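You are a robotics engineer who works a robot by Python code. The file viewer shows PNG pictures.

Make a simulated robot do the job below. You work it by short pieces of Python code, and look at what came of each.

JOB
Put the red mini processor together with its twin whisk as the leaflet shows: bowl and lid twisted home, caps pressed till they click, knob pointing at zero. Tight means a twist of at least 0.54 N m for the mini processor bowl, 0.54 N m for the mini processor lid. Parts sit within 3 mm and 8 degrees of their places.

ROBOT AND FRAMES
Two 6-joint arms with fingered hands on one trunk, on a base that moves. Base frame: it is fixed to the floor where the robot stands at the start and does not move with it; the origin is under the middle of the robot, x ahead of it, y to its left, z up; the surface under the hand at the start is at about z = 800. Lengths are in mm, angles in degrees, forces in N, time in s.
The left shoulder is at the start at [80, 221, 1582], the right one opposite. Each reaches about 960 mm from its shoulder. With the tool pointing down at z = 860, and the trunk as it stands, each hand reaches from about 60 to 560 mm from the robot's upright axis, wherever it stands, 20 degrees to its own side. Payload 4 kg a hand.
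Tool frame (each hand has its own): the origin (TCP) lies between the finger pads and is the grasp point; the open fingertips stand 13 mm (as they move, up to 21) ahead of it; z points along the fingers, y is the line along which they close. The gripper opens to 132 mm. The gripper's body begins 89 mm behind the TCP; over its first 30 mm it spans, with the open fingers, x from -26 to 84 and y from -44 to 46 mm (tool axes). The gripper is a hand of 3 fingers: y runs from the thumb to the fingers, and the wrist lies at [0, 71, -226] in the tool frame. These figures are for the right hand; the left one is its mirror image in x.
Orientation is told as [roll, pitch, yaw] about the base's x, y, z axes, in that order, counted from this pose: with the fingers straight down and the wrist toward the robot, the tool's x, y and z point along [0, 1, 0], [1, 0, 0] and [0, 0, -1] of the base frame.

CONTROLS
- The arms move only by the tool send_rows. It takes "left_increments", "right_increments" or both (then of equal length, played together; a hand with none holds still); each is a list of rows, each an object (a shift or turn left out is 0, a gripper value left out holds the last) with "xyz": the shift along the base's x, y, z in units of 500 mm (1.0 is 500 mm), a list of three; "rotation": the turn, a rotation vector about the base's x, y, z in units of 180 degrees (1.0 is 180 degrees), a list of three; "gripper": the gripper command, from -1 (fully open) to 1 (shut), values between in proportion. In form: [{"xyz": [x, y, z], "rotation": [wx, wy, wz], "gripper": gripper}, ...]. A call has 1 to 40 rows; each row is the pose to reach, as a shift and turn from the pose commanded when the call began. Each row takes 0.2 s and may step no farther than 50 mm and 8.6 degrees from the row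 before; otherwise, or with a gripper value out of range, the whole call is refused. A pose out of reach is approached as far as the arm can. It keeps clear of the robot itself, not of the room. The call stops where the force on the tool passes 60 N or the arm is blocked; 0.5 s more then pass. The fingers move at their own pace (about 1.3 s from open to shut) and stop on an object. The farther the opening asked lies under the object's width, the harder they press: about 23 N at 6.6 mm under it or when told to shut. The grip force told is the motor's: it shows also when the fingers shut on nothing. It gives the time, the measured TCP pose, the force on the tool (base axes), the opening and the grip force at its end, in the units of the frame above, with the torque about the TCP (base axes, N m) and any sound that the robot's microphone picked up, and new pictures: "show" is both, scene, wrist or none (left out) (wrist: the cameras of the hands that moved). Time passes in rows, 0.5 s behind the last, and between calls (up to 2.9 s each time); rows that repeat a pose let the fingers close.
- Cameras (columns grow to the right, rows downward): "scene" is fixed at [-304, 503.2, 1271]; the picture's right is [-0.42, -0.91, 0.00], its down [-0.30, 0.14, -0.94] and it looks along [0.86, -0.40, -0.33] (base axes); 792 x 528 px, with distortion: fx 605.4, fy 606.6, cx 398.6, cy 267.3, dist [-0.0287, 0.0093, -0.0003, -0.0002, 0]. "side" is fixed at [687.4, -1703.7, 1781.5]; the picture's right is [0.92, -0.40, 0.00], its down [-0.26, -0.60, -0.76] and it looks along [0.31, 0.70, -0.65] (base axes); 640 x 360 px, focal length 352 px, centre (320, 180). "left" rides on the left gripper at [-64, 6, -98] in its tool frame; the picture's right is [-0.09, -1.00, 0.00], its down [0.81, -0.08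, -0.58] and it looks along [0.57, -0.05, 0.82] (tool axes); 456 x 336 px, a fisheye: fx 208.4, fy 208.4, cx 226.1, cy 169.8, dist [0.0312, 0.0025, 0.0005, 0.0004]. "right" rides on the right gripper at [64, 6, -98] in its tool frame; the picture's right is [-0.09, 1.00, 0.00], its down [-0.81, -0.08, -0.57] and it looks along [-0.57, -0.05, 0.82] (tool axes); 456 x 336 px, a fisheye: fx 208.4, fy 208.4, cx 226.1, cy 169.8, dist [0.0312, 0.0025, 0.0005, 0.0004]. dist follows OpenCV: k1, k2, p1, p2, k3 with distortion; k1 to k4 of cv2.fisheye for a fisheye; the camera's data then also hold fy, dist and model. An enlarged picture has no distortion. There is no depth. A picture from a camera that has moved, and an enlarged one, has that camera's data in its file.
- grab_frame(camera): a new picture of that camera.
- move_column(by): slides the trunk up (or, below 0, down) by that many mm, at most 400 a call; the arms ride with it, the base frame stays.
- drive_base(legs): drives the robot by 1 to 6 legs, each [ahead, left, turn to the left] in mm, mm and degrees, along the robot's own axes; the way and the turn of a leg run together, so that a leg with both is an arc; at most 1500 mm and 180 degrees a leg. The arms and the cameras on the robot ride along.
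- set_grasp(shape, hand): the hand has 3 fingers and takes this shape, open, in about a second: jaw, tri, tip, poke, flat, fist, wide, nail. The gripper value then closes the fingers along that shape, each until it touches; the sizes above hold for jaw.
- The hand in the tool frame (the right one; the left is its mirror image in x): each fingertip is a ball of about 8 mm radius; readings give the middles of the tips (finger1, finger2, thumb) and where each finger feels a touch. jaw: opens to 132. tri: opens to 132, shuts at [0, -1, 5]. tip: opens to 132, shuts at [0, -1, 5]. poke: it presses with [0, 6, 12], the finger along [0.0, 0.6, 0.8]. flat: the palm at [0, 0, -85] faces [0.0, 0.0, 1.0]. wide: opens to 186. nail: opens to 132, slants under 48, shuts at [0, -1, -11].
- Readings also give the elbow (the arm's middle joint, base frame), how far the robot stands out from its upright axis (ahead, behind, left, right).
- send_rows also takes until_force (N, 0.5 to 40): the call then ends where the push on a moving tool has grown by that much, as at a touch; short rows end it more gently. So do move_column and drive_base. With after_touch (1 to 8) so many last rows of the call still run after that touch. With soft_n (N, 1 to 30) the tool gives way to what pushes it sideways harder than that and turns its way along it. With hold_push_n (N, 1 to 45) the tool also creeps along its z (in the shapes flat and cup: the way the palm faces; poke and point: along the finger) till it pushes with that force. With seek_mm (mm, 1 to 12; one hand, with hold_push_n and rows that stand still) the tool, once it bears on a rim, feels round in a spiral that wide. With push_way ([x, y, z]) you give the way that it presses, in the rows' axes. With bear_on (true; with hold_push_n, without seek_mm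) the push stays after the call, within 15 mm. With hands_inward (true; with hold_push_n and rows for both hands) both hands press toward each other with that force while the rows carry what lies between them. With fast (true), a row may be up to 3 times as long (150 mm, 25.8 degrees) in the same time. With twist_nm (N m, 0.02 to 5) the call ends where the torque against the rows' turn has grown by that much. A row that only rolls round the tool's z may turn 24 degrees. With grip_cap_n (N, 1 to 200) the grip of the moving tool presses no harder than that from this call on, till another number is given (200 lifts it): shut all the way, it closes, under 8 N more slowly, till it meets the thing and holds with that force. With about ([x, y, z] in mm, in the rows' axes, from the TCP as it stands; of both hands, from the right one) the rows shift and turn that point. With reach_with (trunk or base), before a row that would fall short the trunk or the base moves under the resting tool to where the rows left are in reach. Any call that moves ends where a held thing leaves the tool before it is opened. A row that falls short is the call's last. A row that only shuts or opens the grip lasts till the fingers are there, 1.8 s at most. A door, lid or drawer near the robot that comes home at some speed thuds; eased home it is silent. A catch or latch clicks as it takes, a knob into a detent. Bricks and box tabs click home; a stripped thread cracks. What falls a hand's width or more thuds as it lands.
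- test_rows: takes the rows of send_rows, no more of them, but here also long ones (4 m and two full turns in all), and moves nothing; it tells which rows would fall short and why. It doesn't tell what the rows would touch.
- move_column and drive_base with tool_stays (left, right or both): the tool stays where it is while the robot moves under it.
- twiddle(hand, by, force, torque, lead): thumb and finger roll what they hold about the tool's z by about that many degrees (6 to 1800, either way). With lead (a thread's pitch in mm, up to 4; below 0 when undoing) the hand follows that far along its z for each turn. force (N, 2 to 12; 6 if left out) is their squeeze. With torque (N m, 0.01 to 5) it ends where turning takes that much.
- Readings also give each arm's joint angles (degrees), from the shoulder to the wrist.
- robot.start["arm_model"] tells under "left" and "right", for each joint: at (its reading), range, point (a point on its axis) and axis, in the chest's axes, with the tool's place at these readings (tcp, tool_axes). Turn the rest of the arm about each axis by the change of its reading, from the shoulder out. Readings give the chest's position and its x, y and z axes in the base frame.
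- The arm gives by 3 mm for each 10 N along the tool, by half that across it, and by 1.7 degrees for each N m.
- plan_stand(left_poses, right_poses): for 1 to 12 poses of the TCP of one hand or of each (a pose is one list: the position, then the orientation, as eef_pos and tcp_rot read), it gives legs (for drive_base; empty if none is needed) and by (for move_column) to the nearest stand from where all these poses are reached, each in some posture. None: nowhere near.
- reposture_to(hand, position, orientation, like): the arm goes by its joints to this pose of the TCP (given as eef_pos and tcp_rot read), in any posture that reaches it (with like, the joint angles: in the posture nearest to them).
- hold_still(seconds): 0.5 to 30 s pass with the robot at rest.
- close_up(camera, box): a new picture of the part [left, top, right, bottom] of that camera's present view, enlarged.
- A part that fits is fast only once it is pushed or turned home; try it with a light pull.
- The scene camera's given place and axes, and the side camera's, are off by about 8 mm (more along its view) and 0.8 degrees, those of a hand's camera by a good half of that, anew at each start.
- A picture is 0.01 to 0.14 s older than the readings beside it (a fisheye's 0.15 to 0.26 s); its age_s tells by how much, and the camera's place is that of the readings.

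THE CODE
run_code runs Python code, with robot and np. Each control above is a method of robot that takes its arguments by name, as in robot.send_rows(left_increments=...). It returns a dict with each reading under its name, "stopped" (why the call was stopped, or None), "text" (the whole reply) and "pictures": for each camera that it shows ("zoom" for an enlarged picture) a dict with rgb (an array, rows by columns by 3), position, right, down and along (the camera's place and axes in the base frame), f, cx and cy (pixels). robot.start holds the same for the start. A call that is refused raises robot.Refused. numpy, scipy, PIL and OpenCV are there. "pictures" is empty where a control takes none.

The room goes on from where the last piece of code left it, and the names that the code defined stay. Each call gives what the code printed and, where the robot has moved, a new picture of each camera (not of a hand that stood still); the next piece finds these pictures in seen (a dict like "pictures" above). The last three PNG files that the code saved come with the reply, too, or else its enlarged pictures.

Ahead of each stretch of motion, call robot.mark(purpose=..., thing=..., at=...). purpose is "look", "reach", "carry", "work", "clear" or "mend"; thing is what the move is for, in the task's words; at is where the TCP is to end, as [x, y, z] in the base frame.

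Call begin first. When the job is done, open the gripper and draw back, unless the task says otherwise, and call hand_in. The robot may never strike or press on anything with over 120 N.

Request:
begin()

```text
The code runs in /workdir/runs/start0.
time_s: 0.0
left_eef_pos: [442.3, 594.8, 985.6]
left_tcp_rot: [-0.1, 0.1, -0.1]
left_ft_force: [0.2, 0.2, 0.5]
left_torque: [0.03, 0.02, 0.04]
left_width: 132.0
left_grasp_force: 0.1
left_shape: jaw
left_fingertips: [[-11.8, 73.3, 5.2], [12.6, 73.8, 4.9], [0.3, -75.3, 3.5]]
left_joint angles: [40.8, 32.1, 0.0, 52.4, -27.4, -114.1, -45.5]
left_elbow: [253.4, 371.2, 1284.7]
right_eef_pos: [591.9, -57.4, 986.5]
right_tcp_rot: [-0.1, 0.2, 0.1]
right_ft_force: [-0.2, 0.0, 0.1]
right_torque: [0.0, -0.03, -0.01]
right_width: 132.0
right_grasp_force: 0.1
right_shape: jaw
right_fingertips: [[12.6, 73.9, 5.2], [-11.9, 73.5, 4.8], [0.0, -74.4, 4.2]]
right_joint angles: [-15.6, 41.3, 0.0, 36.1, 11.1, -115.8, 17.0]
right_elbow: [344.1, -143.2, 1324.2]
trunk travel left (down, up): [-834.0, 6.0]
robot x, y, heading: [1.4, 1.4, -0.1]
stands out: [725.0, 290.0, 650.0, 307.0]
chest position: [4.7, 2.6, 1582.4]
chest axes: [[1.0, 0.0, -0.0031], [0.0, 1.0, -0.0015], [0.0031, 0.0015, 1.0]]
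at 0 s; pictures: scene, right, left, side
```

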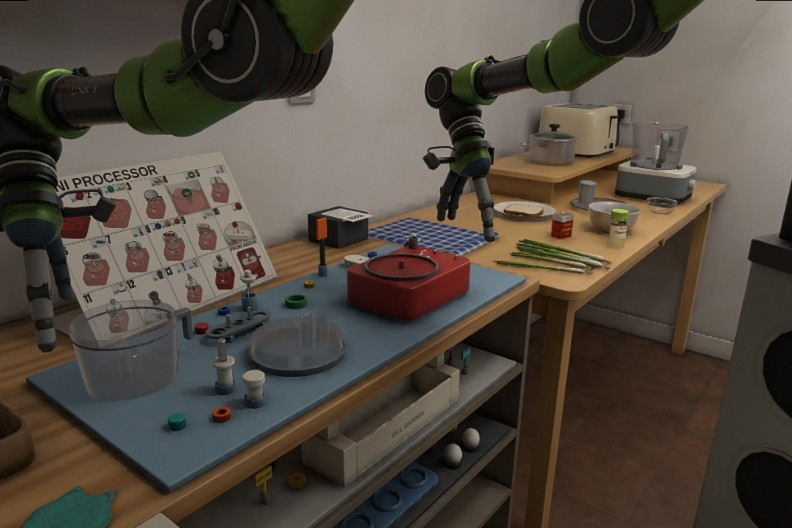

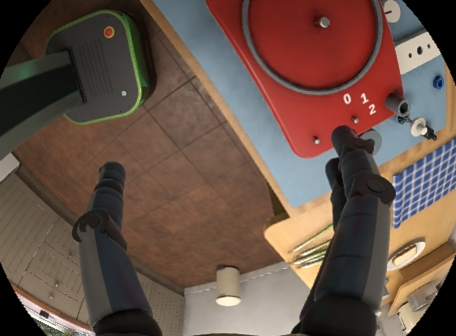

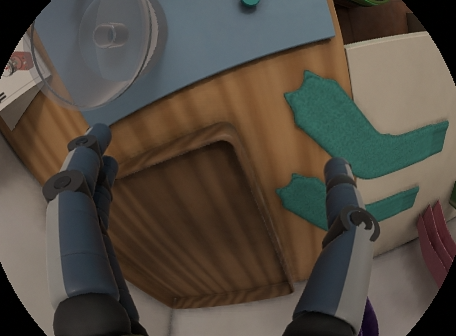

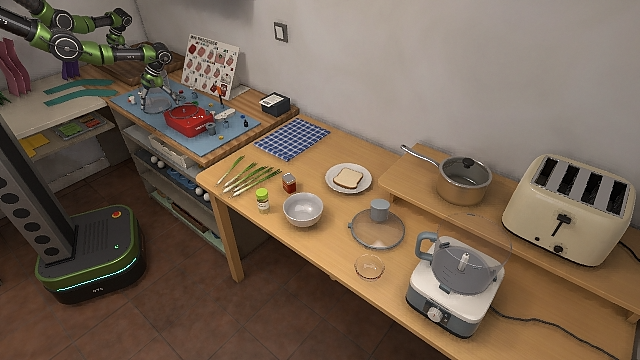

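```python
from PIL import Image
import os, json
print(os.getcwd())
print(robot.start.keys())
def save(p, name):
    Image.fromarray(p['rgb'].astype(np.uint8)).save(name)
def zoom(cam, box, name=None):
    r = robot.close_up(camera=cam, box=box)
    p = r['pictures']['zoom']
    if name: save(p, name)
    return p
p=zoom('scene',[50,140,290,350],'z1.png')
print({k:(v if k!='rgb' else v.shape) for k,v in p.items()})
p=zoom('scene',[50,260,290,440],'z2.png')
p=zoom('scene',[220,200,500,390],'z3.png')
print(robot.start['arm_model'])
for c,p in robot.start['pictures'].items(): print(c,{k:(v if k!='rgb' else v.shape) for k,v in p.items()})
```

```text
/workdir/runs/start0
dict_keys(['stopped', 'text', 'time_s', 'left_eef_pos', 'left_tcp_rot', 'left_ft_force', 'left_torque', 'left_width', 'left_grasp_force', 'left_shape', 'left_fingertips', 'left_joint angles', 'left_elbow', 'right_eef_pos', 'right_tcp_rot', 'right_ft_force', 'right_torque', 'right_width', 'right_grasp_force', 'right_shape', 'right_fingertips', 'right_joint angles', 'right_elbow', 'trunk travel left (down, up)', 'robot x, y, heading', 'stands out', 'chest position', 'chest axes', 'pictures', 'arm_model'])
{'position': array([-304. ,  503.2, 1271. ]), 'right': array([-0.4249, -0.9052,  0.    ]), 'down': array([-0.2966,  0.1392, -0.9448]), 'along': array([ 0.8553, -0.4015, -0.3276]), 'f': 1498.9, 'cx': 965.9, 'cy': 317.3, 'age_s': 0.124, 'rgb': (524, 792, 3)}
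{'left': {'at': [40.85, 32.05, 0.0, 52.39, -27.36, -114.09, -45.48], 'range': [[-107.0, 107.0], [-66.0, 124.0], [0.0, 0.0], [2.0, 147.0], [-164.0, 164.0], [-115.0, 115.0], [-172.0, 172.0]], 'point': [[74.8, 218.4, 104.3], [75.1, 218.5, 0.7], [120.6, 257.7, -94.5], [250.9, 370.1, -296.2], [330.7, 439.0, -344.2], [505.8, 590.5, -366.0], [461.1, 590.6, -419.9]], 'axis': [[-0.0031, -0.0015, 1.0], [0.654, -0.7565, 0.0009], [0.0, 0.0, 0.0], [0.654, -0.7565, 0.0009], [-0.7532, -0.6511, 0.0935], [0.5486, -0.7003, -0.4568], [0.6387, -0.0015, 0.7694]], 'slides': [False, False, False, False, False, False, False], 'tcp': [436.3, 590.9, -592.0], 'tool_axes': [[0.0, 1.0, 0.0019], [1.0, 0.0, 0.0053], [0.0053, 0.0019, -1.0]]}, 'right': {'at': [-15.63, 41.32, 0.0, 36.09, 11.08, -115.81, 16.98], 'range': [[-107.0, 107.0], [-66.0, 124.0], [0.0, 0.0], [2.0, 147.0], [-164.0, 164.0], [-115.0, 115.0], [-172.0, 172.0]], 'point': [[74.8, -223.3, 103.7], [75.1, -223.2, 0.0], [146.9, -203.0, -84.2], [341.8, -148.4, -255.6], [436.9, -121.7, -316.2], [655.6, -60.5, -366.1], [610.9, -60.4, -419.9]], 'axis': [[0.0031, 0.0015, -1.0], [0.2695, -0.963, -0.0006], [0.0, 0.0, 0.0], [0.2695, -0.963, -0.0006], [0.9405, 0.2633, -0.2147], [0.2247, -0.9561, -0.1883], [-0.639, 0.0013, -0.7692]], 'slides': [False, False, False, False, False, False, False], 'tcp': [586.0, -60.1, -592.1], 'tool_axes': [[-0.0001, 1.0, 0.0018], [1.0, 0.0, 0.005], [0.005, 0.0018, -1.0]]}}
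scene {'position': array([-304. ,  503.2, 1271. ]), 'right': array([-0.4249, -0.9052,  0.    ]), 'down': array([-0.2966,  0.1392, -0.9448]), 'along': array([ 0.8553, -0.4015, -0.3276]), 'f': 605.4, 'cx': 398.6, 'cy': 267.3, 'fy': 606.6, 'dist': array([-0.0287,  0.0093, -0.0003, -0.0002,  0.    ]), 'model': 'radial', 'age_s': 0.124, 'rgb': (528, 792, 3)}
right {'position': array([ 599.5,    6.3, 1084. ]), 'right': array([ 0.9957, -0.0923, -0.0016]), 'down': array([-0.0745, -0.8142,  0.5758]), 'along': array([-0.0545, -0.5733, -0.8175]), 'f': 208.4, 'cx': 226.1, 'cy': 169.8, 'fy': 208.4, 'dist': array([0.0312, 0.0025, 0.0005, 0.0004]), 'model': 'fisheye', 'age_s': 0.196, 'rgb': (336, 456, 3)}
left {'position': array([ 448.6,  529.8, 1083.8]), 'right': array([-9.956e-01, -9.350e-02,  3.000e-04]), 'down': array([-0.0763,  0.8141,  0.5757]), 'along': array([-0.054 ,  0.5732, -0.8176]), 'f': 208.4, 'cx': 226.1, 'cy': 169.8, 'fy': 208.4, 'dist': array([0.0312, 0.0025, 0.0005, 0.0004]), 'model': 'fisheye', 'age_s': 0.194, 'rgb': (336, 456, 3)}
side {'position': array([  687.4, -1703.7,  1781.5]), 'right': array([ 0.9154, -0.4027,  0.    ]), 'down': array([-0.2619, -0.5955, -0.7595]), 'along': array([ 0.3058,  0.6952, -0.6505]), 'f': 352.0, 'cx': 320.0, 'cy': 180.0, 'age_s': 0.132, 'rgb': (360, 640, 3)}
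at 0 s; pictures: z1.png, z2.png, z3.png
```

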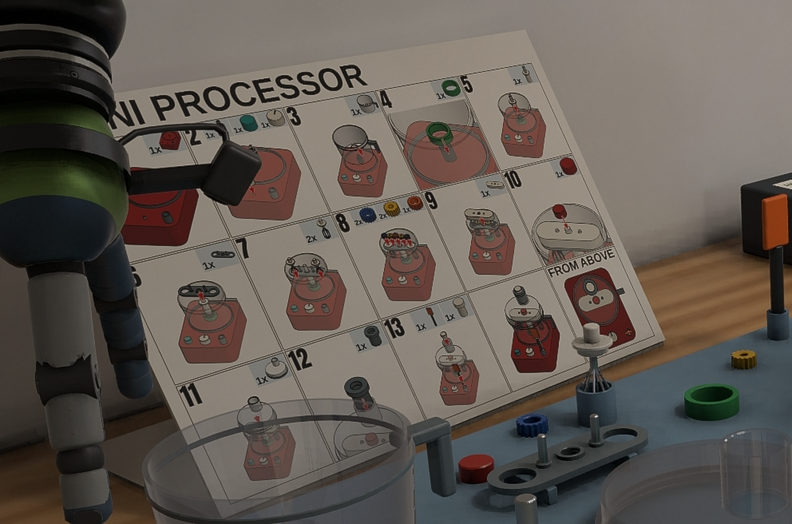

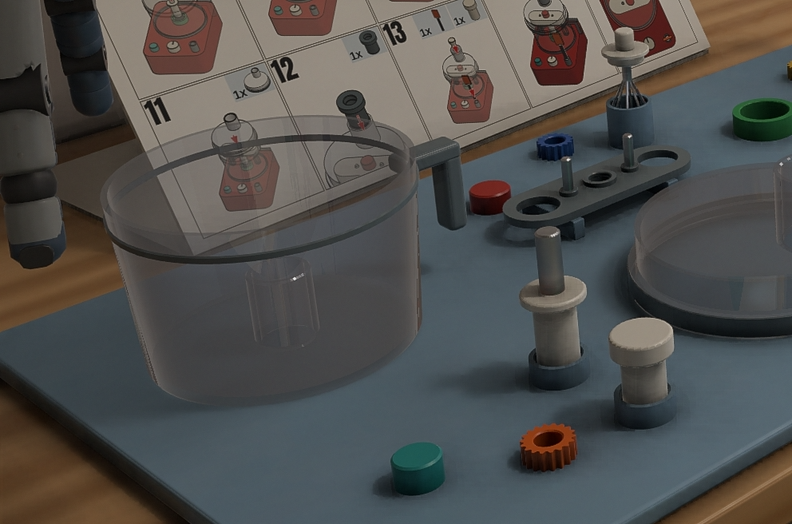

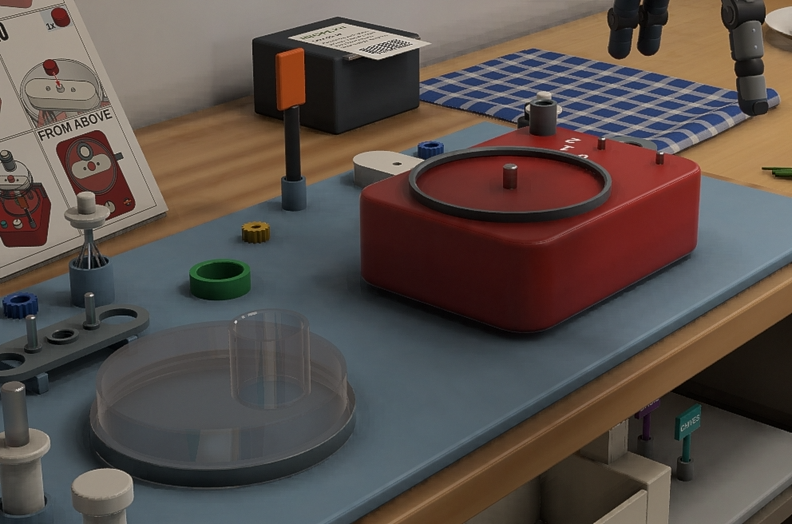

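```python
import cv2
def enh(p, name, g=1.6):
    a=p['rgb'].astype(np.float32)
    a=np.clip(a*g,0,255).astype(np.uint8)
    Image.fromarray(a).save(name)
p=zoom('scene',[60,175,160,245]); enh(p,'z1.png')
p=zoom('scene',[135,155,245,225]); enh(p,'z2.png')
p=zoom('scene',[70,225,180,295]); enh(p,'z3.png')
print(p['rgb'].shape,p['f'])
```

```text
(524, 792, 3) 4292.5
at 0 s; pictures: z1.png, z2.png, z3.png
```

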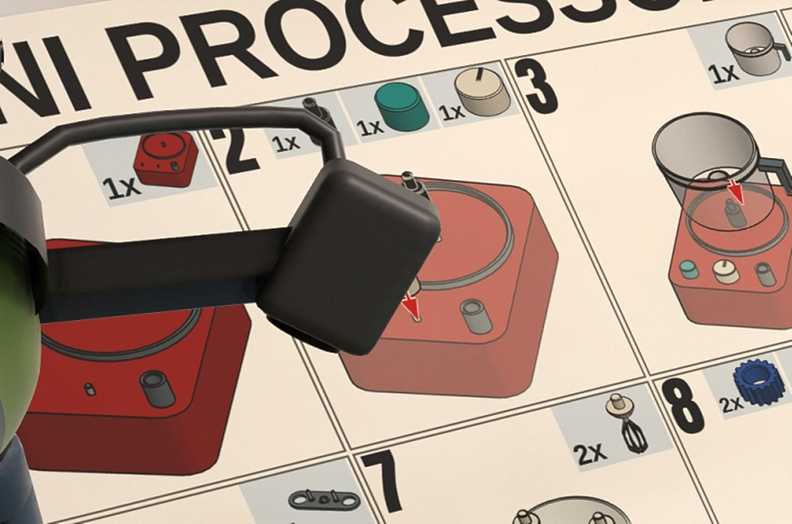

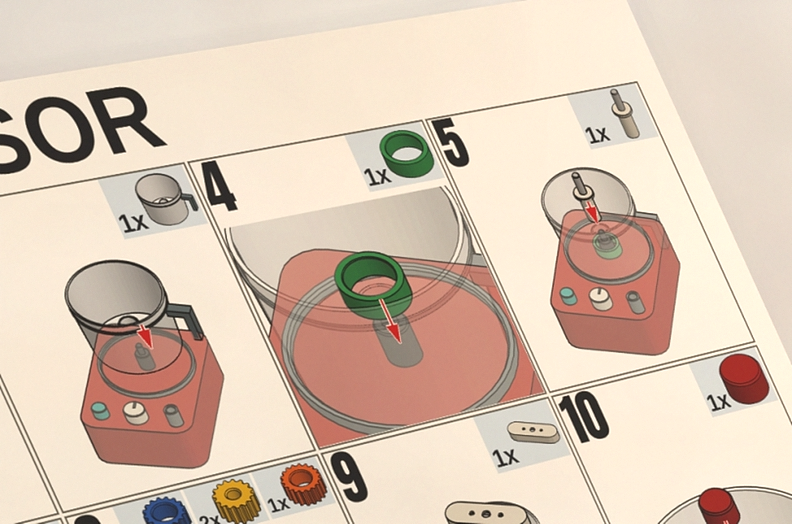

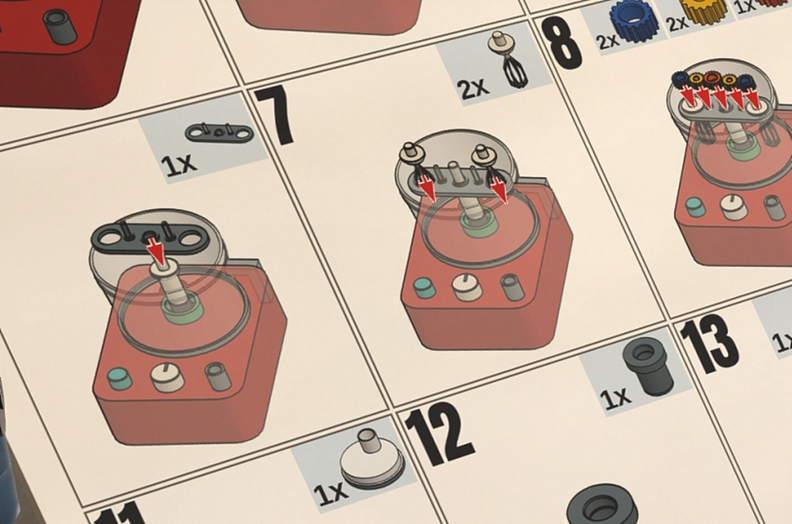

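```python
p=zoom('scene',[145,205,235,265]); enh(p,'z1.png')
p=zoom('scene',[180,235,280,305]); enh(p,'z2.png')
p=zoom('scene',[95,265,215,345]); enh(p,'z3.png')
```

```text
at 0 s; pictures: z1.png, z2.png, z3.png
```

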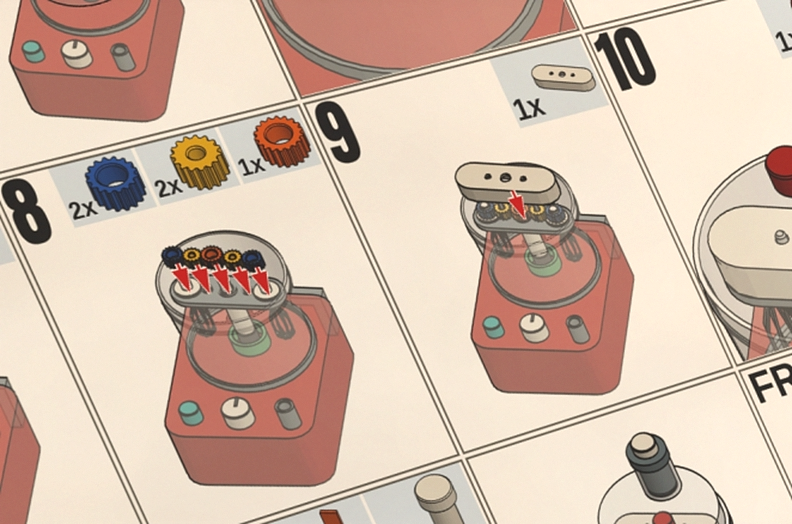

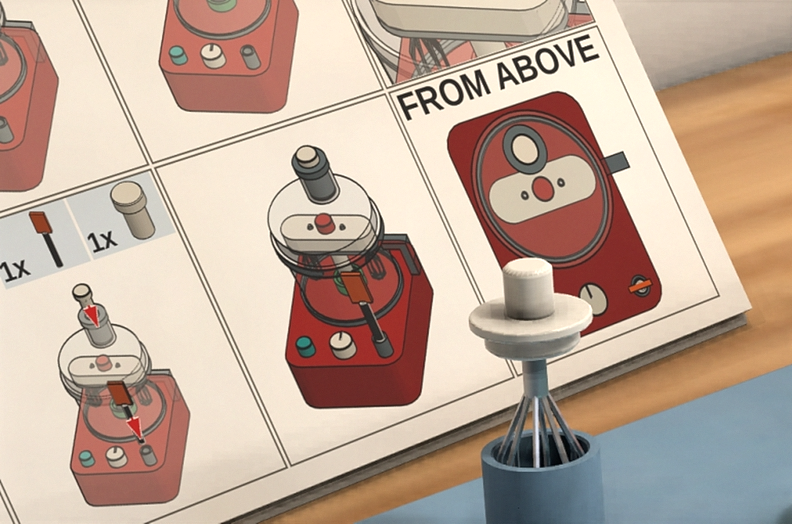

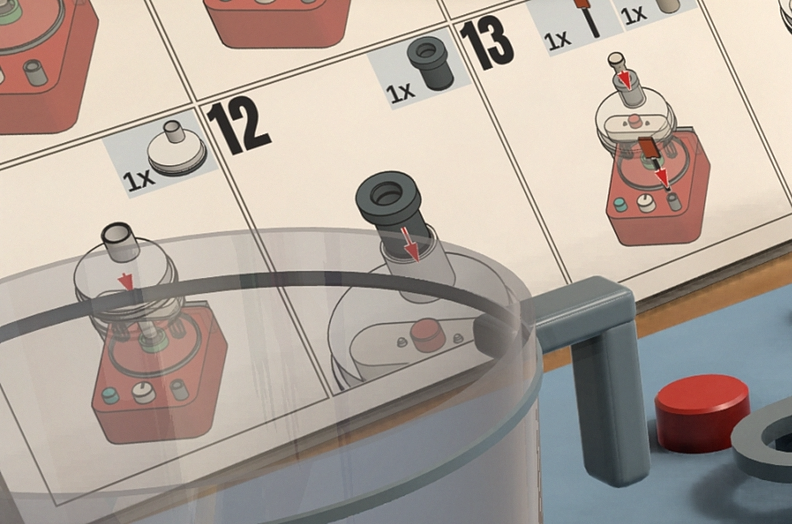

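```python
p=zoom('side',[160,70,270,150]); enh(p,'z1.png',1.3)
p=zoom('right',[300,0,456,180]); enh(p,'z2.png',1.3)
p=zoom('side',[100,30,250,130]); enh(p,'z3.png',1.3)
```

```text
at 0 s; pictures: z1.png, z2.png, z3.png
```

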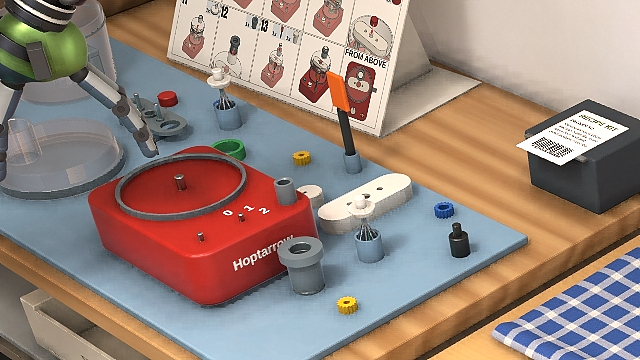

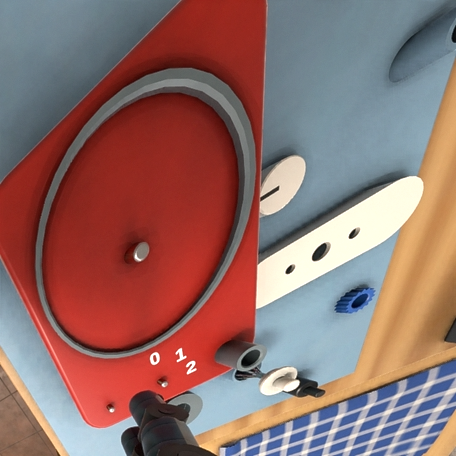

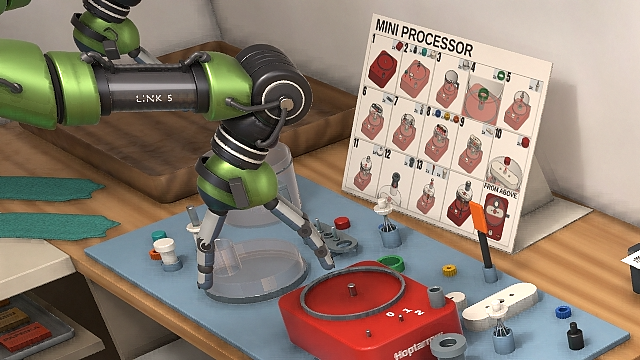

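```python
helpers = r'''
import numpy as np, cv2
from PIL import Image, ImageDraw
from scipy.spatial.transform import Rotation as Rot
from scipy.optimize import least_squares
def Rcam(p): 
    return np.array([p['right'],p['down'],p['along']],float)
def orth(R):
    u,s,vt=np.linalg.svd(R); return u@vt
def project(p,X):
    X=np.atleast_2d(np.array(X,float))
    c=(X-p['position'])@orth(Rcam(p)).T
    f=p['f']; fy=p.get('fy',f); m=p.get('model')
    if m=='fisheye':
        r=np.hypot(c[:,0],c[:,1]); th=np.arctan2(r,c[:,2]); k=p['dist']
        td=th*(1+k[0]*th**2+k[1]*th**4+k[2]*th**6+k[3]*th**8)
        s=td/np.maximum(r,1e-9); x=c[:,0]*s; y=c[:,1]*s
    else:
        x=c[:,0]/c[:,2]; y=c[:,1]/c[:,2]
        if m=='radial':
            k1,k2,p1,p2,k3=p['dist']; r2=x*x+y*y; s=1+k1*r2+k2*r2**2+k3*r2**3
            x,y=x*s+2*p1*x*y+p2*(r2+2*x*x), y*s+p1*(r2+2*y*y)+2*p2*x*y
    return np.stack([p['cx']+f*x,p['cy']+fy*y],1)
def ray(p,uv):
    uv=np.atleast_2d(np.array(uv,float))
    f=p['f']; fy=p.get('fy',f); m=p.get('model')
    x=(uv[:,0]-p['cx'])/f; y=(uv[:,1]-p['cy'])/fy
    if m=='fisheye':
        td=np.hypot(x,y); th=td.copy(); k=p['dist']
        for i in range(20): th=td/(1+k[0]*th**2+k[1]*th**4+k[2]*th**6+k[3]*th**8)
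        s=np.sin(th)/np.maximum(td,1e-9); d=np.stack([x*s,y*s,np.cos(th)],1)
    else:
        if m=='radial':
            k1,k2,p1,p2,k3=p['dist']; x0,y0=x.copy(),y.copy()
            for i in range(20):
                r2=x*x+y*y; s=1+k1*r2+k2*r2**2+k3*r2**3
                x,y=(x0-2*p1*x*y-p2*(r2+2*x*x))/s,(y0-p1*(r2+2*y*y)-2*p2*x*y)/s
        d=np.stack([x,y,np.ones_like(x)],1); d/=np.linalg.norm(d,axis=1)[:,None]
    return d@orth(Rcam(p))
def onz(p,uv,z):
    d=ray(p,uv); t=(z-p['position'][2])/d[:,2]
    r=p['position']+d*t[:,None]
    return r[0] if len(r)==1 else r
def tri(*obs):
    A=np.zeros((3,3)); b=np.zeros(3)
    for p,uv in obs:
        d=ray(p,uv)[0]; M=np.eye(3)-np.outer(d,d); A+=M; b+=M@p['position']
    X=np.linalg.solve(A,b)
    e=[np.linalg.norm(np.cross(X-p['position'],ray(p,uv)[0])) for p,uv in obs]
    return X,np.round(e,1)
'''
open('helpers.py','w').write(helpers); exec(helpers)
np.set_printoptions(precision=1,suppress=True,linewidth=160)
Z={}
Z['a']=zoom('side',[175,85,265,145]); enh(Z['a'],'z1.png',1.2)
Z['b']=zoom('scene',[340,215,480,325]); enh(Z['b'],'z2.png',1.6)
Z['c']=zoom('scene',[180,260,320,360]); enh(Z['c'],'z3.png',1.6)
```

```text
at 0 s; pictures: z1.png, z2.png, z3.png
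```

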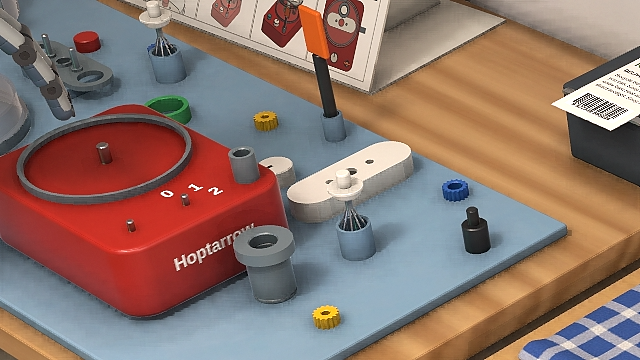

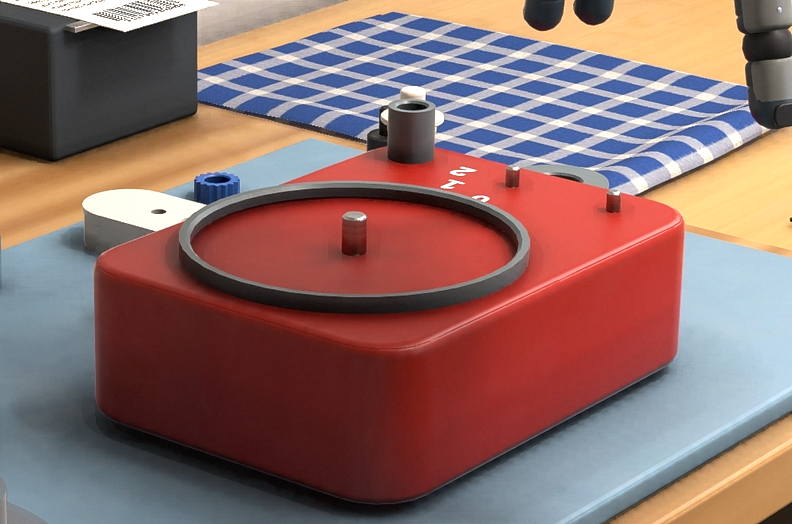

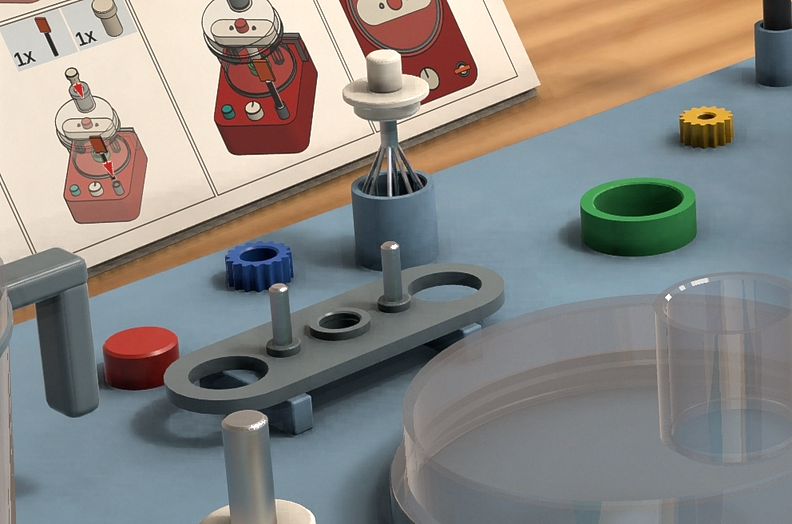

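```python
a,b,c=Z['a'],Z['b'],Z['c']
S=robot.start['pictures']
print('shaft top',tri((a,(103,145)),(b,(354,215))))
print('button pin',tri((a,(130,221)),(b,(614,192))))
print('knob pin',tri((a,(185,196)),(b,(513,168))))
print('holder',tri((a,(242,152)),(b,(411,105))))
print('whisk2 top',tri((a,(342,174)),(b,(412,90))))
print('blue2 top',tri((a,(455,186)),(b,(217,179))))
print('whisk1 top',tri((a,(153,3)),(c,(384,55))))
print('green top',tri((a,(167,104)),(c,(638,197))))
print('yellow1 top',tri((a,(265,117)),(c,(706,114))))
print('red cap top',tri((a,(87,37)),(c,(141,341))))
print('pin1',tri((a,(45,36)),(c,(278,287))))
print('pin2',tri((a,(73,50)),(c,(390,244))))
print('right cam', [onz(S['right'],uv,z) for uv,z in [((325,21),880),((317,140),875),((356,119),875)]])
Z['d']=zoom('scene',[140,325,290,440]); enh(Z['d'],'z1.png',1.6)
Z['e']=zoom('scene',[55,285,215,410]); enh(Z['e'],'z2.png',1.6)
Z['f']=zoom('scene',[235,295,360,385]); enh(Z['f'],'z3.png',1.6)
```

```text
shaft top (array([696.8,  25.7, 898.1]), array([3.3, 3.3]))
button pin (array([700.1, -97.5, 890.8]), array([2.4, 2.4]))
knob pin (array([747. , -74.4, 890.7]), array([2.9, 2.9]))
holder (array([800.6, -51.5, 907.6]), array([3.1, 3.1]))
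whisk2 top (array([872.9, -88.6, 890.6]), array([3.9, 3.9]))
blue2 top (array([974. , -30. , 824.6]), array([4.3, 4.3]))
whisk1 top (array([776.9, 304.5, 891.1]), array([5.3, 5.3]))
green top (array([763. , 219.5, 828.3]), array([4.1, 4.1]))
yellow1 top (array([843.8, 167.9, 824.2]), array([5.5, 5.5]))
red cap top (array([712.6, 403.5, 824.8]), array([6., 6.]))
pin1 (array([675.1, 362.9, 851.7]), array([6., 6.]))
pin2 (array([696.3, 322.2, 851.5]), array([6., 6.]))
right cam [array([694.1,  24.9, 880. ]), array([ 696.6, -107.1,  875. ]), array([745.6, -81. , 875. ])]
at 0 s; pictures: z1.png, z2.png, z3.png
```

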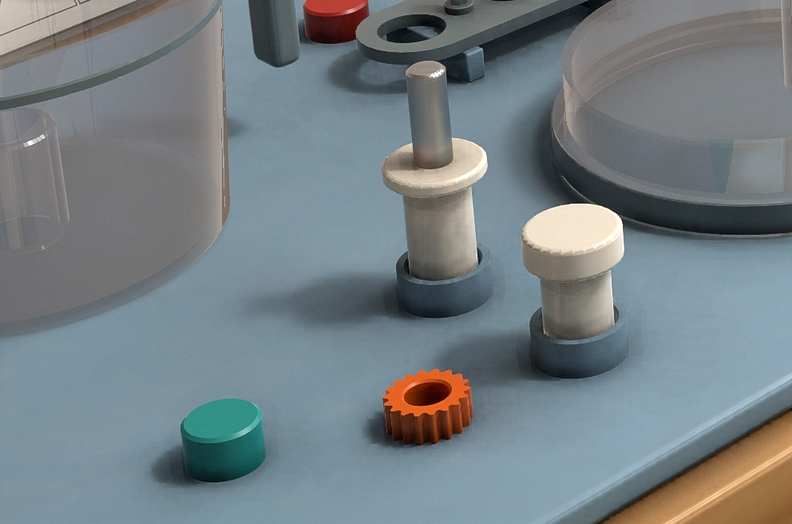

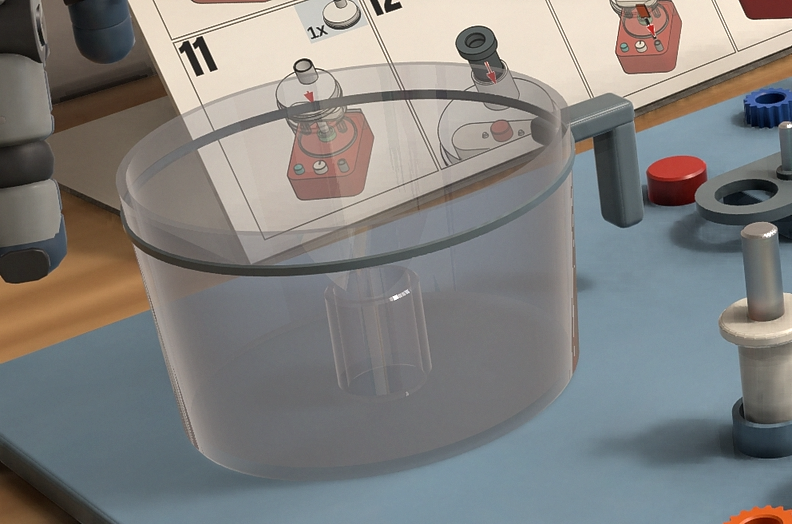

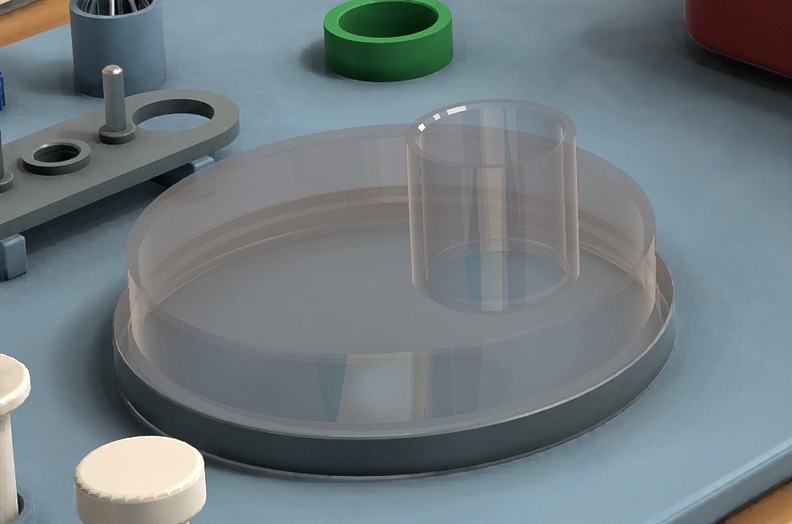

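```python
helpers2 = r'''
R0=np.array([[0,1,0],[1,0,0],[0,0,-1]],float).T
def Rtool(rpy): return Rot.from_euler('xyz',rpy,degrees=True).as_matrix()@R0
def tips(r,h):
    R=Rtool(r[h+'_tcp_rot']); return np.array(r[h+'_eef_pos'])+np.array(r[h+'_fingertips'])@R.T
def draw(p,name,pts=None,circs=None,g=1.5,lines=None,scale=1):
    a=np.clip(p['rgb'].astype(np.float32)*g,0,255).astype(np.uint8)
    im=Image.fromarray(a)
    if scale!=1: im=im.resize((int(im.width*scale),int(im.height*scale)),Image.BICUBIC)
    d=ImageDraw.Draw(im)
    T=lambda uv:(uv+0.5)*scale-0.5
    if pts is not None:
        for u,v in T(project(p,pts)):
            d.line([u-4,v,u+4,v],fill=(0,255,0)); d.line([u,v-4,u,v+4],fill=(0,255,0))
    for c in (circs or []):
        t=np.linspace(0,2*np.pi,73); X=np.array(c[:3])+np.stack([np.cos(t),np.sin(t),0*t],1)*c[3]
        uv=T(project(p,X))
        for q in uv: d.ellipse([q[0]-.6,q[1]-.6,q[0]+.6,q[1]+.6],fill=(0,255,0))
    for l in (lines or []):
        X=np.linspace(l[0],l[1],20); d.line([tuple(q) for q in T(project(p,X))],fill=(255,255,0))
    im.save(name)
'''
open('helpers.py','a').write(helpers2); exec(helpers2)
r0=robot.start
print(tips(r0,'left'),tips(r0,'right'))
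sc=S['scene']
print('counter edge',onz(sc,[(195,500),(540,283)],800))
print('mat corners',onz(sc,[(167,486),(526,274),(27,378)],806))
print('side mat corner',onz(a,(569,230),806))
Z['g']=zoom('scene',[400,170,532,258]); draw(Z['g'],'z1.png',tips(r0,'right'))
Z['h']=zoom('scene',[0,275,132,363]); draw(Z['h'],'z2.png',tips(r0,'left'))
Z['i']=zoom('side',[110,70,216,130]); draw(Z['i'],'z3.png',np.vstack([tips(r0,'right'),tips(r0,'left')]),g=1.2)
```

```text
[[515.6 582.9 980.3]
 [516.1 607.3 980.5]
 [367.  595.2 982.2]] [[665.8 -44.7 981. ]
 [665.4 -69.2 981.5]
 [517.5 -57.5 982.6]]
counter edge [[ 297.5  475.2  800. ]
 [ 696.7 -312.3  800. ]]
mat corners [[ 327.6  501.8  806. ]
 [ 744.7 -309.3  806. ]
 [ 681.7  675.1  806. ]]
side mat corner [1049.1 -119.3  806. ]
at 0 s; pictures: z1.png, z2.png, z3.png
```

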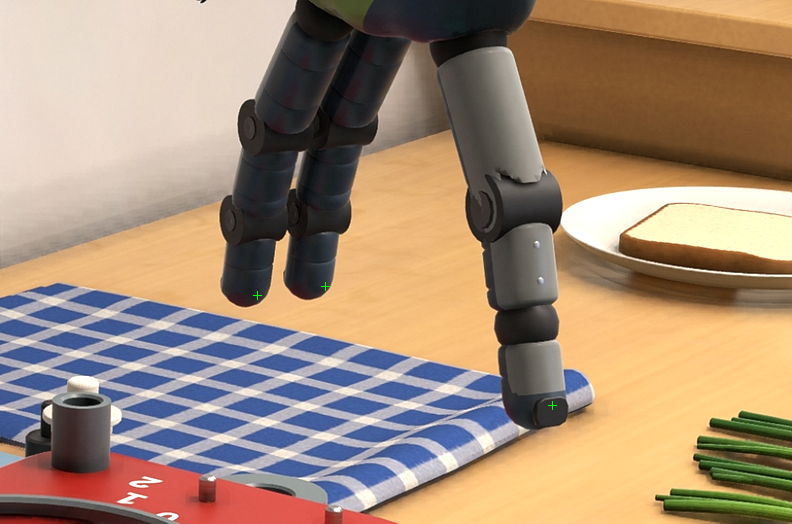

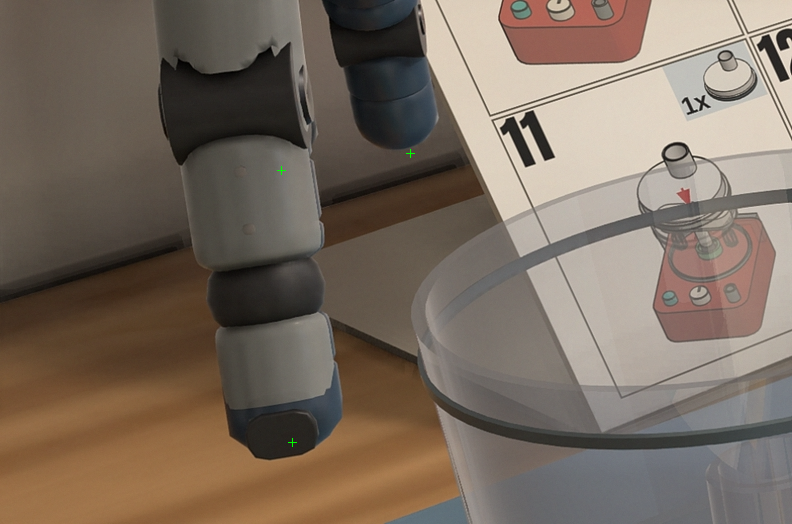

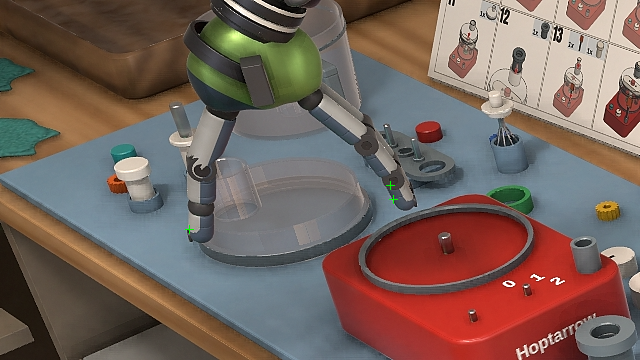

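```python
Z['r1']=zoom('right',[240,0,456,160]); print({k:(v if k!='rgb' else v.shape) for k,v in Z['r1'].items()})
Z['r2']=zoom('right',[290,70,450,190]); print({k:(v if k!='rgb' else v.shape) for k,v in Z['r2'].items()})
Z['l1']=zoom('left',[20,0,280,170]); print({k:(v if k!='rgb' else v.shape) for k,v in Z['l1'].items()})
draw(Z['r2'],'z1.png',tips(r0,'right'),g=1.2,scale=2)
draw(Z['l1'],'z2.png',tips(r0,'left'),g=1.4,scale=2)
draw(S['right'],'z3.png',tips(r0,'right'),g=1.2,scale=2)
```

```text
{'position': array([ 599.5,    6.3, 1084. ]), 'right': array([ 1. , -0.1, -0. ]), 'down': array([-0.1, -0.8,  0.6]), 'along': array([-0.1, -0.6, -0.8]), 'f': 217.4, 'cx': -10.4, 'cy': 466.0, 'age_s': 0.196, 'rgb': (456, 456, 3)}
{'position': array([ 599.5,    6.3, 1084. ]), 'right': array([ 1. , -0.1, -0. ]), 'down': array([-0.1, -0.8,  0.6]), 'along': array([-0.1, -0.6, -0.8]), 'f': 198.5, 'cx': 30.2, 'cy': 425.5, 'age_s': 0.196, 'rgb': (456, 456, 3)}
{'position': array([ 448.6,  529.8, 1083.8]), 'right': array([-1. , -0.1,  0. ]), 'down': array([-0.1,  0.8,  0.6]), 'along': array([-0.1,  0.6, -0.8]), 'f': 183.9, 'cx': 394.3, 'cy': 394.3, 'age_s': 0.194, 'rgb': (456, 456, 3)}
at 0 s; pictures: z1.png, z2.png, z3.png
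```

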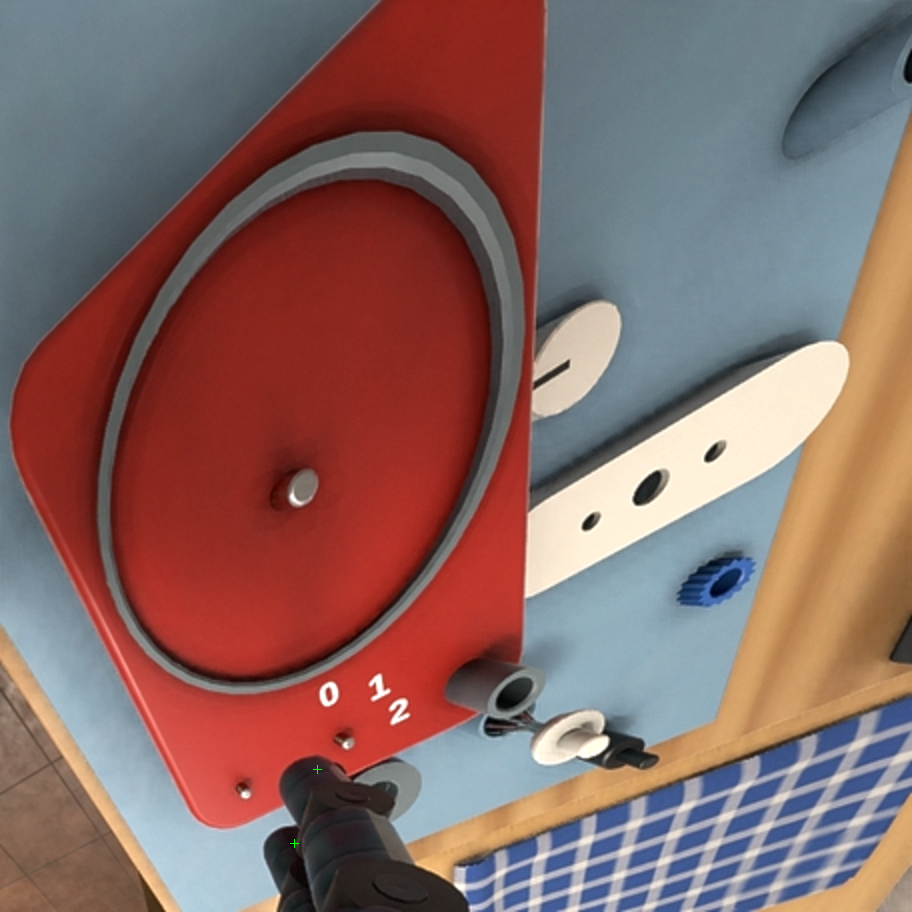

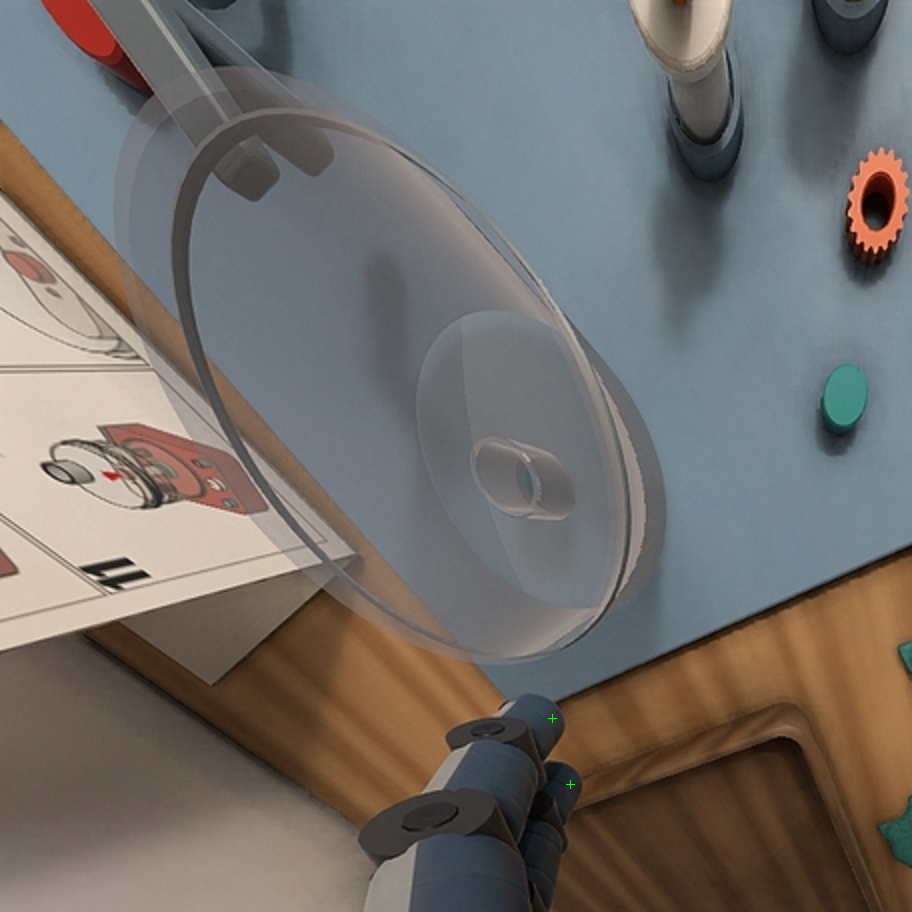

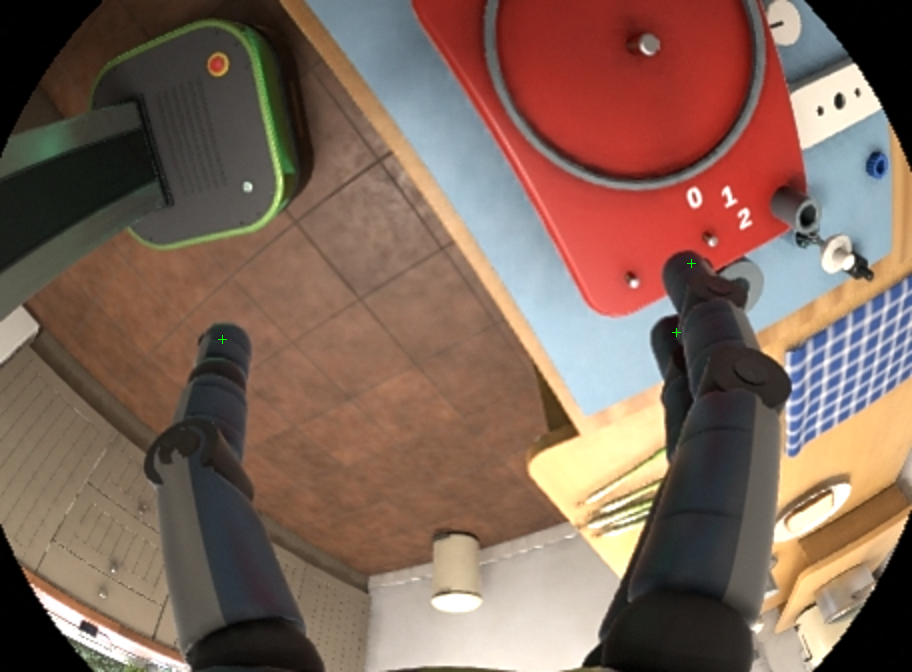

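```python
helpers3 = r'''
CAL={c:np.zeros(6) for c in ['scene','side','left','right']}
def corr(p,cal=None):
    d=(cal or CAL)[p['cam']]
    R=orth(Rcam(p)); q=dict(p)
    q['position']=np.array(p['position'])+R.T@d[:3]
    R2=Rot.from_rotvec(np.radians(d[3:])).as_matrix()@R
    q['right'],q['down'],q['along']=R2
    return q
def zoom(cam,box):
    p=robot.close_up(camera=cam,box=[int(round(v)) for v in box])['pictures']['zoom']; p['cam']=cam; return p
def grab(cam):
    p=robot.grab_frame(camera=cam)['pictures'][cam]; p['cam']=cam; return p
OBS=[]; KNOWN={}; PTS={}
def ob(p,name,uv,s=1.0,scale=1):
    q={k:v for k,v in p.items() if k!='rgb'}
    uv=(np.array(uv,float)+0.5)/scale-0.5
    OBS.append((q,name,uv,s))
def solve(verbose=True):
    names=sorted({o[1] for o in OBS}); cams=list(CAL)
    for n in names:
        if n not in PTS:
            os_=[(corr(o[0]),o[2]) for o in OBS if o[1]==n]
            if n in KNOWN and np.all(np.array(KNOWN[n][1])<50): PTS[n]=np.array(KNOWN[n][0],float)
            elif len(os_)>1: PTS[n]=tri(*os_)[0]
            else: PTS[n]=onz(*os_[0],KNOWN[n][0][2] if n in KNOWN else 830)
    x0=np.concatenate([CAL[c] for c in cams]+[PTS[n] for n in names])
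    pri={'scene':[6,6,10,.6,.6,.6],'side':[6,6,12,.6,.6,.6],'left':[3,3,4,.35,.35,.35],'right':[3,3,4,.35,.35,.35]}
    pre=[]
    for q,n,uv,s in OBS:
        R=orth(Rcam(q)); d=R@ray(q,uv)[0]
        e1=np.cross(d,[0,1,0]); e1/=np.linalg.norm(e1); e2=np.cross(d,e1)
        pre.append((cams.index(q['cam']),names.index(n),R,np.array(q['position'],float),np.array([e1,e2]),s))
    ci=np.array([p[0] for p in pre]); ni=np.array([p[1] for p in pre]); Rs=np.array([p[2] for p in pre]); Ps=np.array([p[3] for p in pre]); Es=np.array([p[4] for p in pre]); ss=np.array([p[5] for p in pre])
    def res(x,raw=False):
        C=x[:24].reshape(4,6); X=x[24:].reshape(-1,3)
        dR=Rot.from_rotvec(np.radians(C[:,3:])).as_matrix()
        c=np.einsum('nij,nj->ni',Rs,X[ni]-Ps)-C[ci,:3]
        c=np.einsum('nij,nj->ni',dR[ci],c)
        e=np.einsum('nij,nj->ni',Es,c)
        if raw: return e
        r=[(e/ss[:,None]).ravel()]+[C[i]/pri[k] for i,k in enumerate(cams)]
        for n in KNOWN:
            if n in names: r.append((X[names.index(n)]-KNOWN[n][0])/KNOWN[n][1])
        r.append((x[24:]-x0[24:])/1000)
        return np.concatenate(r)
    s=least_squares(res,x0,loss='soft_l1',f_scale=2)
    for i,c in enumerate(cams): CAL[c]=s.x[6*i:6*i+6]
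    for i,n in enumerate(names): PTS[n]=s.x[24+3*i:27+3*i]
    e=res(s.x,True); cov=np.linalg.inv(s.jac.T@s.jac); sd=np.sqrt(np.diag(cov))
    if verbose:
        for i,c in enumerate(cams): print(c,np.round(CAL[c],2).tolist(),'sd',np.round(sd[6*i:6*i+6],2).tolist())
        for i,n in enumerate(names):
            if verbose is True or n in verbose:
                print(n,PTS[n],'sd',sd[24+3*i:27+3*i],[(o[0]['cam'][:2],round(float(np.linalg.norm(e[j])),1)) for j,o in enumerate(OBS) if o[1]==n])
'''
open('helpers.py','a').write(helpers3); exec(helpers3)
for k in 'bcdefgh': Z[k]['cam']='scene'
for k in 'ai': Z[k]['cam']='side'
for k in ['r1','r2']: Z[k]['cam']='right'
Z['l1']['cam']='left'
for k in S: S[k]['cam']=k
def obs(k,d,s,scale=1):
    p=Z[k] if isinstance(k,str) else k
    for n,uv in d.items(): ob(p,n,uv,s,scale)
obs('a',dict(shaft=(103,145),bpin=(130,221),kpin=(185,196),holder=(242,152),whisk2=(342,174),blue2=(455,186),covh=(369,162),coup=(473,209),green=(167,104),yel1=(265,117),redcap=(87,37),pin1=(45,36),pin2=(73,50),whisk1=(153,3)),1.2)
obs('b',dict(shaft=(354,215),bpin=(614,192),kpin=(513,168),holder=(411,105),whisk2=(412,90),blue2=(217,179),covh=(159,211)),0.6)
obs('r2',dict(shaft=(302,487),bpin=(245,792),kpin=(347,742),holder=(515,691),whisk2=(595,746),blue2=(727,580),covh=(715,451),coup=(650,761)),0.8,2)
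obs('c',dict(whisk1=(384,55),green=(638,197),yel1=(706,114),redcap=(141,341),pin1=(278,287),pin2=(390,244)),0.6)
obs('d',dict(teal=(222,419),orange=(427,391),spindle=(426,67),pusher=(573,229)),0.6)
obs('i',dict(teal=(123,149),spindle=(177,104),pusher=(131,163),whisk1=(497,94),redcap=(429,126),shaft=(446,235)),1.5)
obs('l1',dict(teal=(846,397),orange=(878,201)),0.8,2)
tl,tr=tips(r0,'left'),tips(r0,'right')
for i in range(3): KNOWN['tl0%d'%i]=(tl[i],[.7]*3); KNOWN['tr0%d'%i]=(tr[i],[.7]*3)
obs('g',dict(tr00=(246,281),tr01=(309,275),tr02=(535,397)),1.0)
obs('h',dict(tl00=(395,107),tl02=(285,403)),1.0)
obs('i',dict(tr02=(200,231),tr01=(405,200)),2.0)
obs(S['right'],dict(tr02=(225,349),tr00=(687,276),tr01=(672,338)),1.5,2)
obs('l1',dict(tl00=(530,730),tl01=(553,790)),1.5,2)
solve()
```

```text
scene [0.6, -2.66, -4.64, 0.43, -0.24, 0.81] sd [3.89, 3.29, 1.94, 0.18, 0.2, 0.15]
side [-1.42, 3.86, 1.19, -0.09, 0.25, -0.16] sd [5.11, 4.32, 9.63, 0.19, 0.18, 0.19]
left [3.47, -2.34, 2.95, -0.01, -0.1, -0.08] sd [1.73, 1.34, 1.81, 0.31, 0.34, 0.32]
right [0.53, -2.63, -2.92, 0.08, -0.05, -0.24] sd [1.07, 1.06, 1.32, 0.28, 0.23, 0.23]
blue2 [963.3 -29.2 822.2] sd [2.3 1.6 1.8] [('si', 0.4), ('sc', 0.3), ('ri', 0.5)]
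bpin [690.6 -96.9 890.7] sd [1.2 1.1 1. ] [('si', 0.3), ('sc', 0.1), ('ri', 0.1)]
coup [ 959.6 -122.   849.4] sd [2.2 1.9 1.8] [('si', 0.8), ('ri', 0.3)]
covh [901.4  26.3 832.2] sd [2.  1.4 1.6] [('si', 0.4), ('sc', 0.1), ('ri', 0.3)]
green [751.8 219.5 826.5] sd [1.9 1.1 1.5] [('si', 1.4), ('sc', 0.3)]
holder [790.8 -50.4 906.5] sd [1.6 1.2 1.2] [('si', 0.4), ('sc', 0.1), ('ri', 0.3)]
kpin [737.3 -73.7 890.2] sd [1.4 1.1 1.1] [('si', 0.2), ('sc', 0.1), ('ri', 0.1)]
orange [418.9 417.4 821.3] sd [2.  1.  1.6] [('sc', 0.0), ('le', 0.1)]
pin1 [664.2 363.1 851.1] sd [1.9 1.  1.4] [('si', 0.9), ('sc', 0.2)]
pin2 [685.5 322.5 850.9] sd [1.9 1.  1.4] [('si', 1.2), ('sc', 0.3)]
pusher [436.1 368.6 855.3] sd [1.9 1.1 1.4] [('sc', 0.2), ('si', 1.1)]
redcap [701.2 403.3 823.6] sd [2.  1.1 1.6] [('si', 0.3), ('sc', 0.0), ('si', 0.7)]
shaft [687.3  26.2 897.7] sd [1.2 0.9 1. ] [('si', 0.3), ('sc', 0.1), ('ri', 0.4), ('si', 0.6)]
spindle [489.2 400.  891.5] sd [2.  0.9 1.3] [('sc', 0.0), ('si', 0.3)]
teal [422.  474.  824.9] sd [1.7 0.9 1.5] [('sc', 0.0), ('si', 0.1), ('le', 0.0)]
tl00 [515.7 583.2 980.7] sd [0.7 0.6 0.7] [('sc', 0.5), ('le', 1.3)]
tl01 [516.1 607.2 980.5] sd [0.7 0.7 0.7] [('le', 0.5)]
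tl02 [366.9 595.  981.9] sd [0.7 0.7 0.7] [('sc', 0.8)]
tr00 [665.8 -45.  981.2] sd [0.7 0.6 0.6] [('sc', 0.4), ('ri', 1.0)]
tr01 [665.5 -68.9 981.4] sd [0.6 0.6 0.6] [('sc', 0.6), ('si', 0.5), ('ri', 0.4)]
tr02 [517.4 -57.6 982.6] sd [0.6 0.6 0.6] [('sc', 0.2), ('si', 1.2), ('ri', 0.5)]
whisk1 [766.9 304.9 888.9] sd [1.9 1.1 1.4] [('si', 0.8), ('sc', 0.0), ('si', 1.2)]
whisk2 [863.7 -87.9 889.4] sd [1.8 1.4 1.4] [('si', 0.9), ('sc', 0.2), ('ri', 0.3)]
yel1 [833.1 168.3 822.6] sd [2.  1.3 1.6] [('si', 0.7), ('sc', 0.2)]
at 0 s; pictures: none, as the robot has not moved
```

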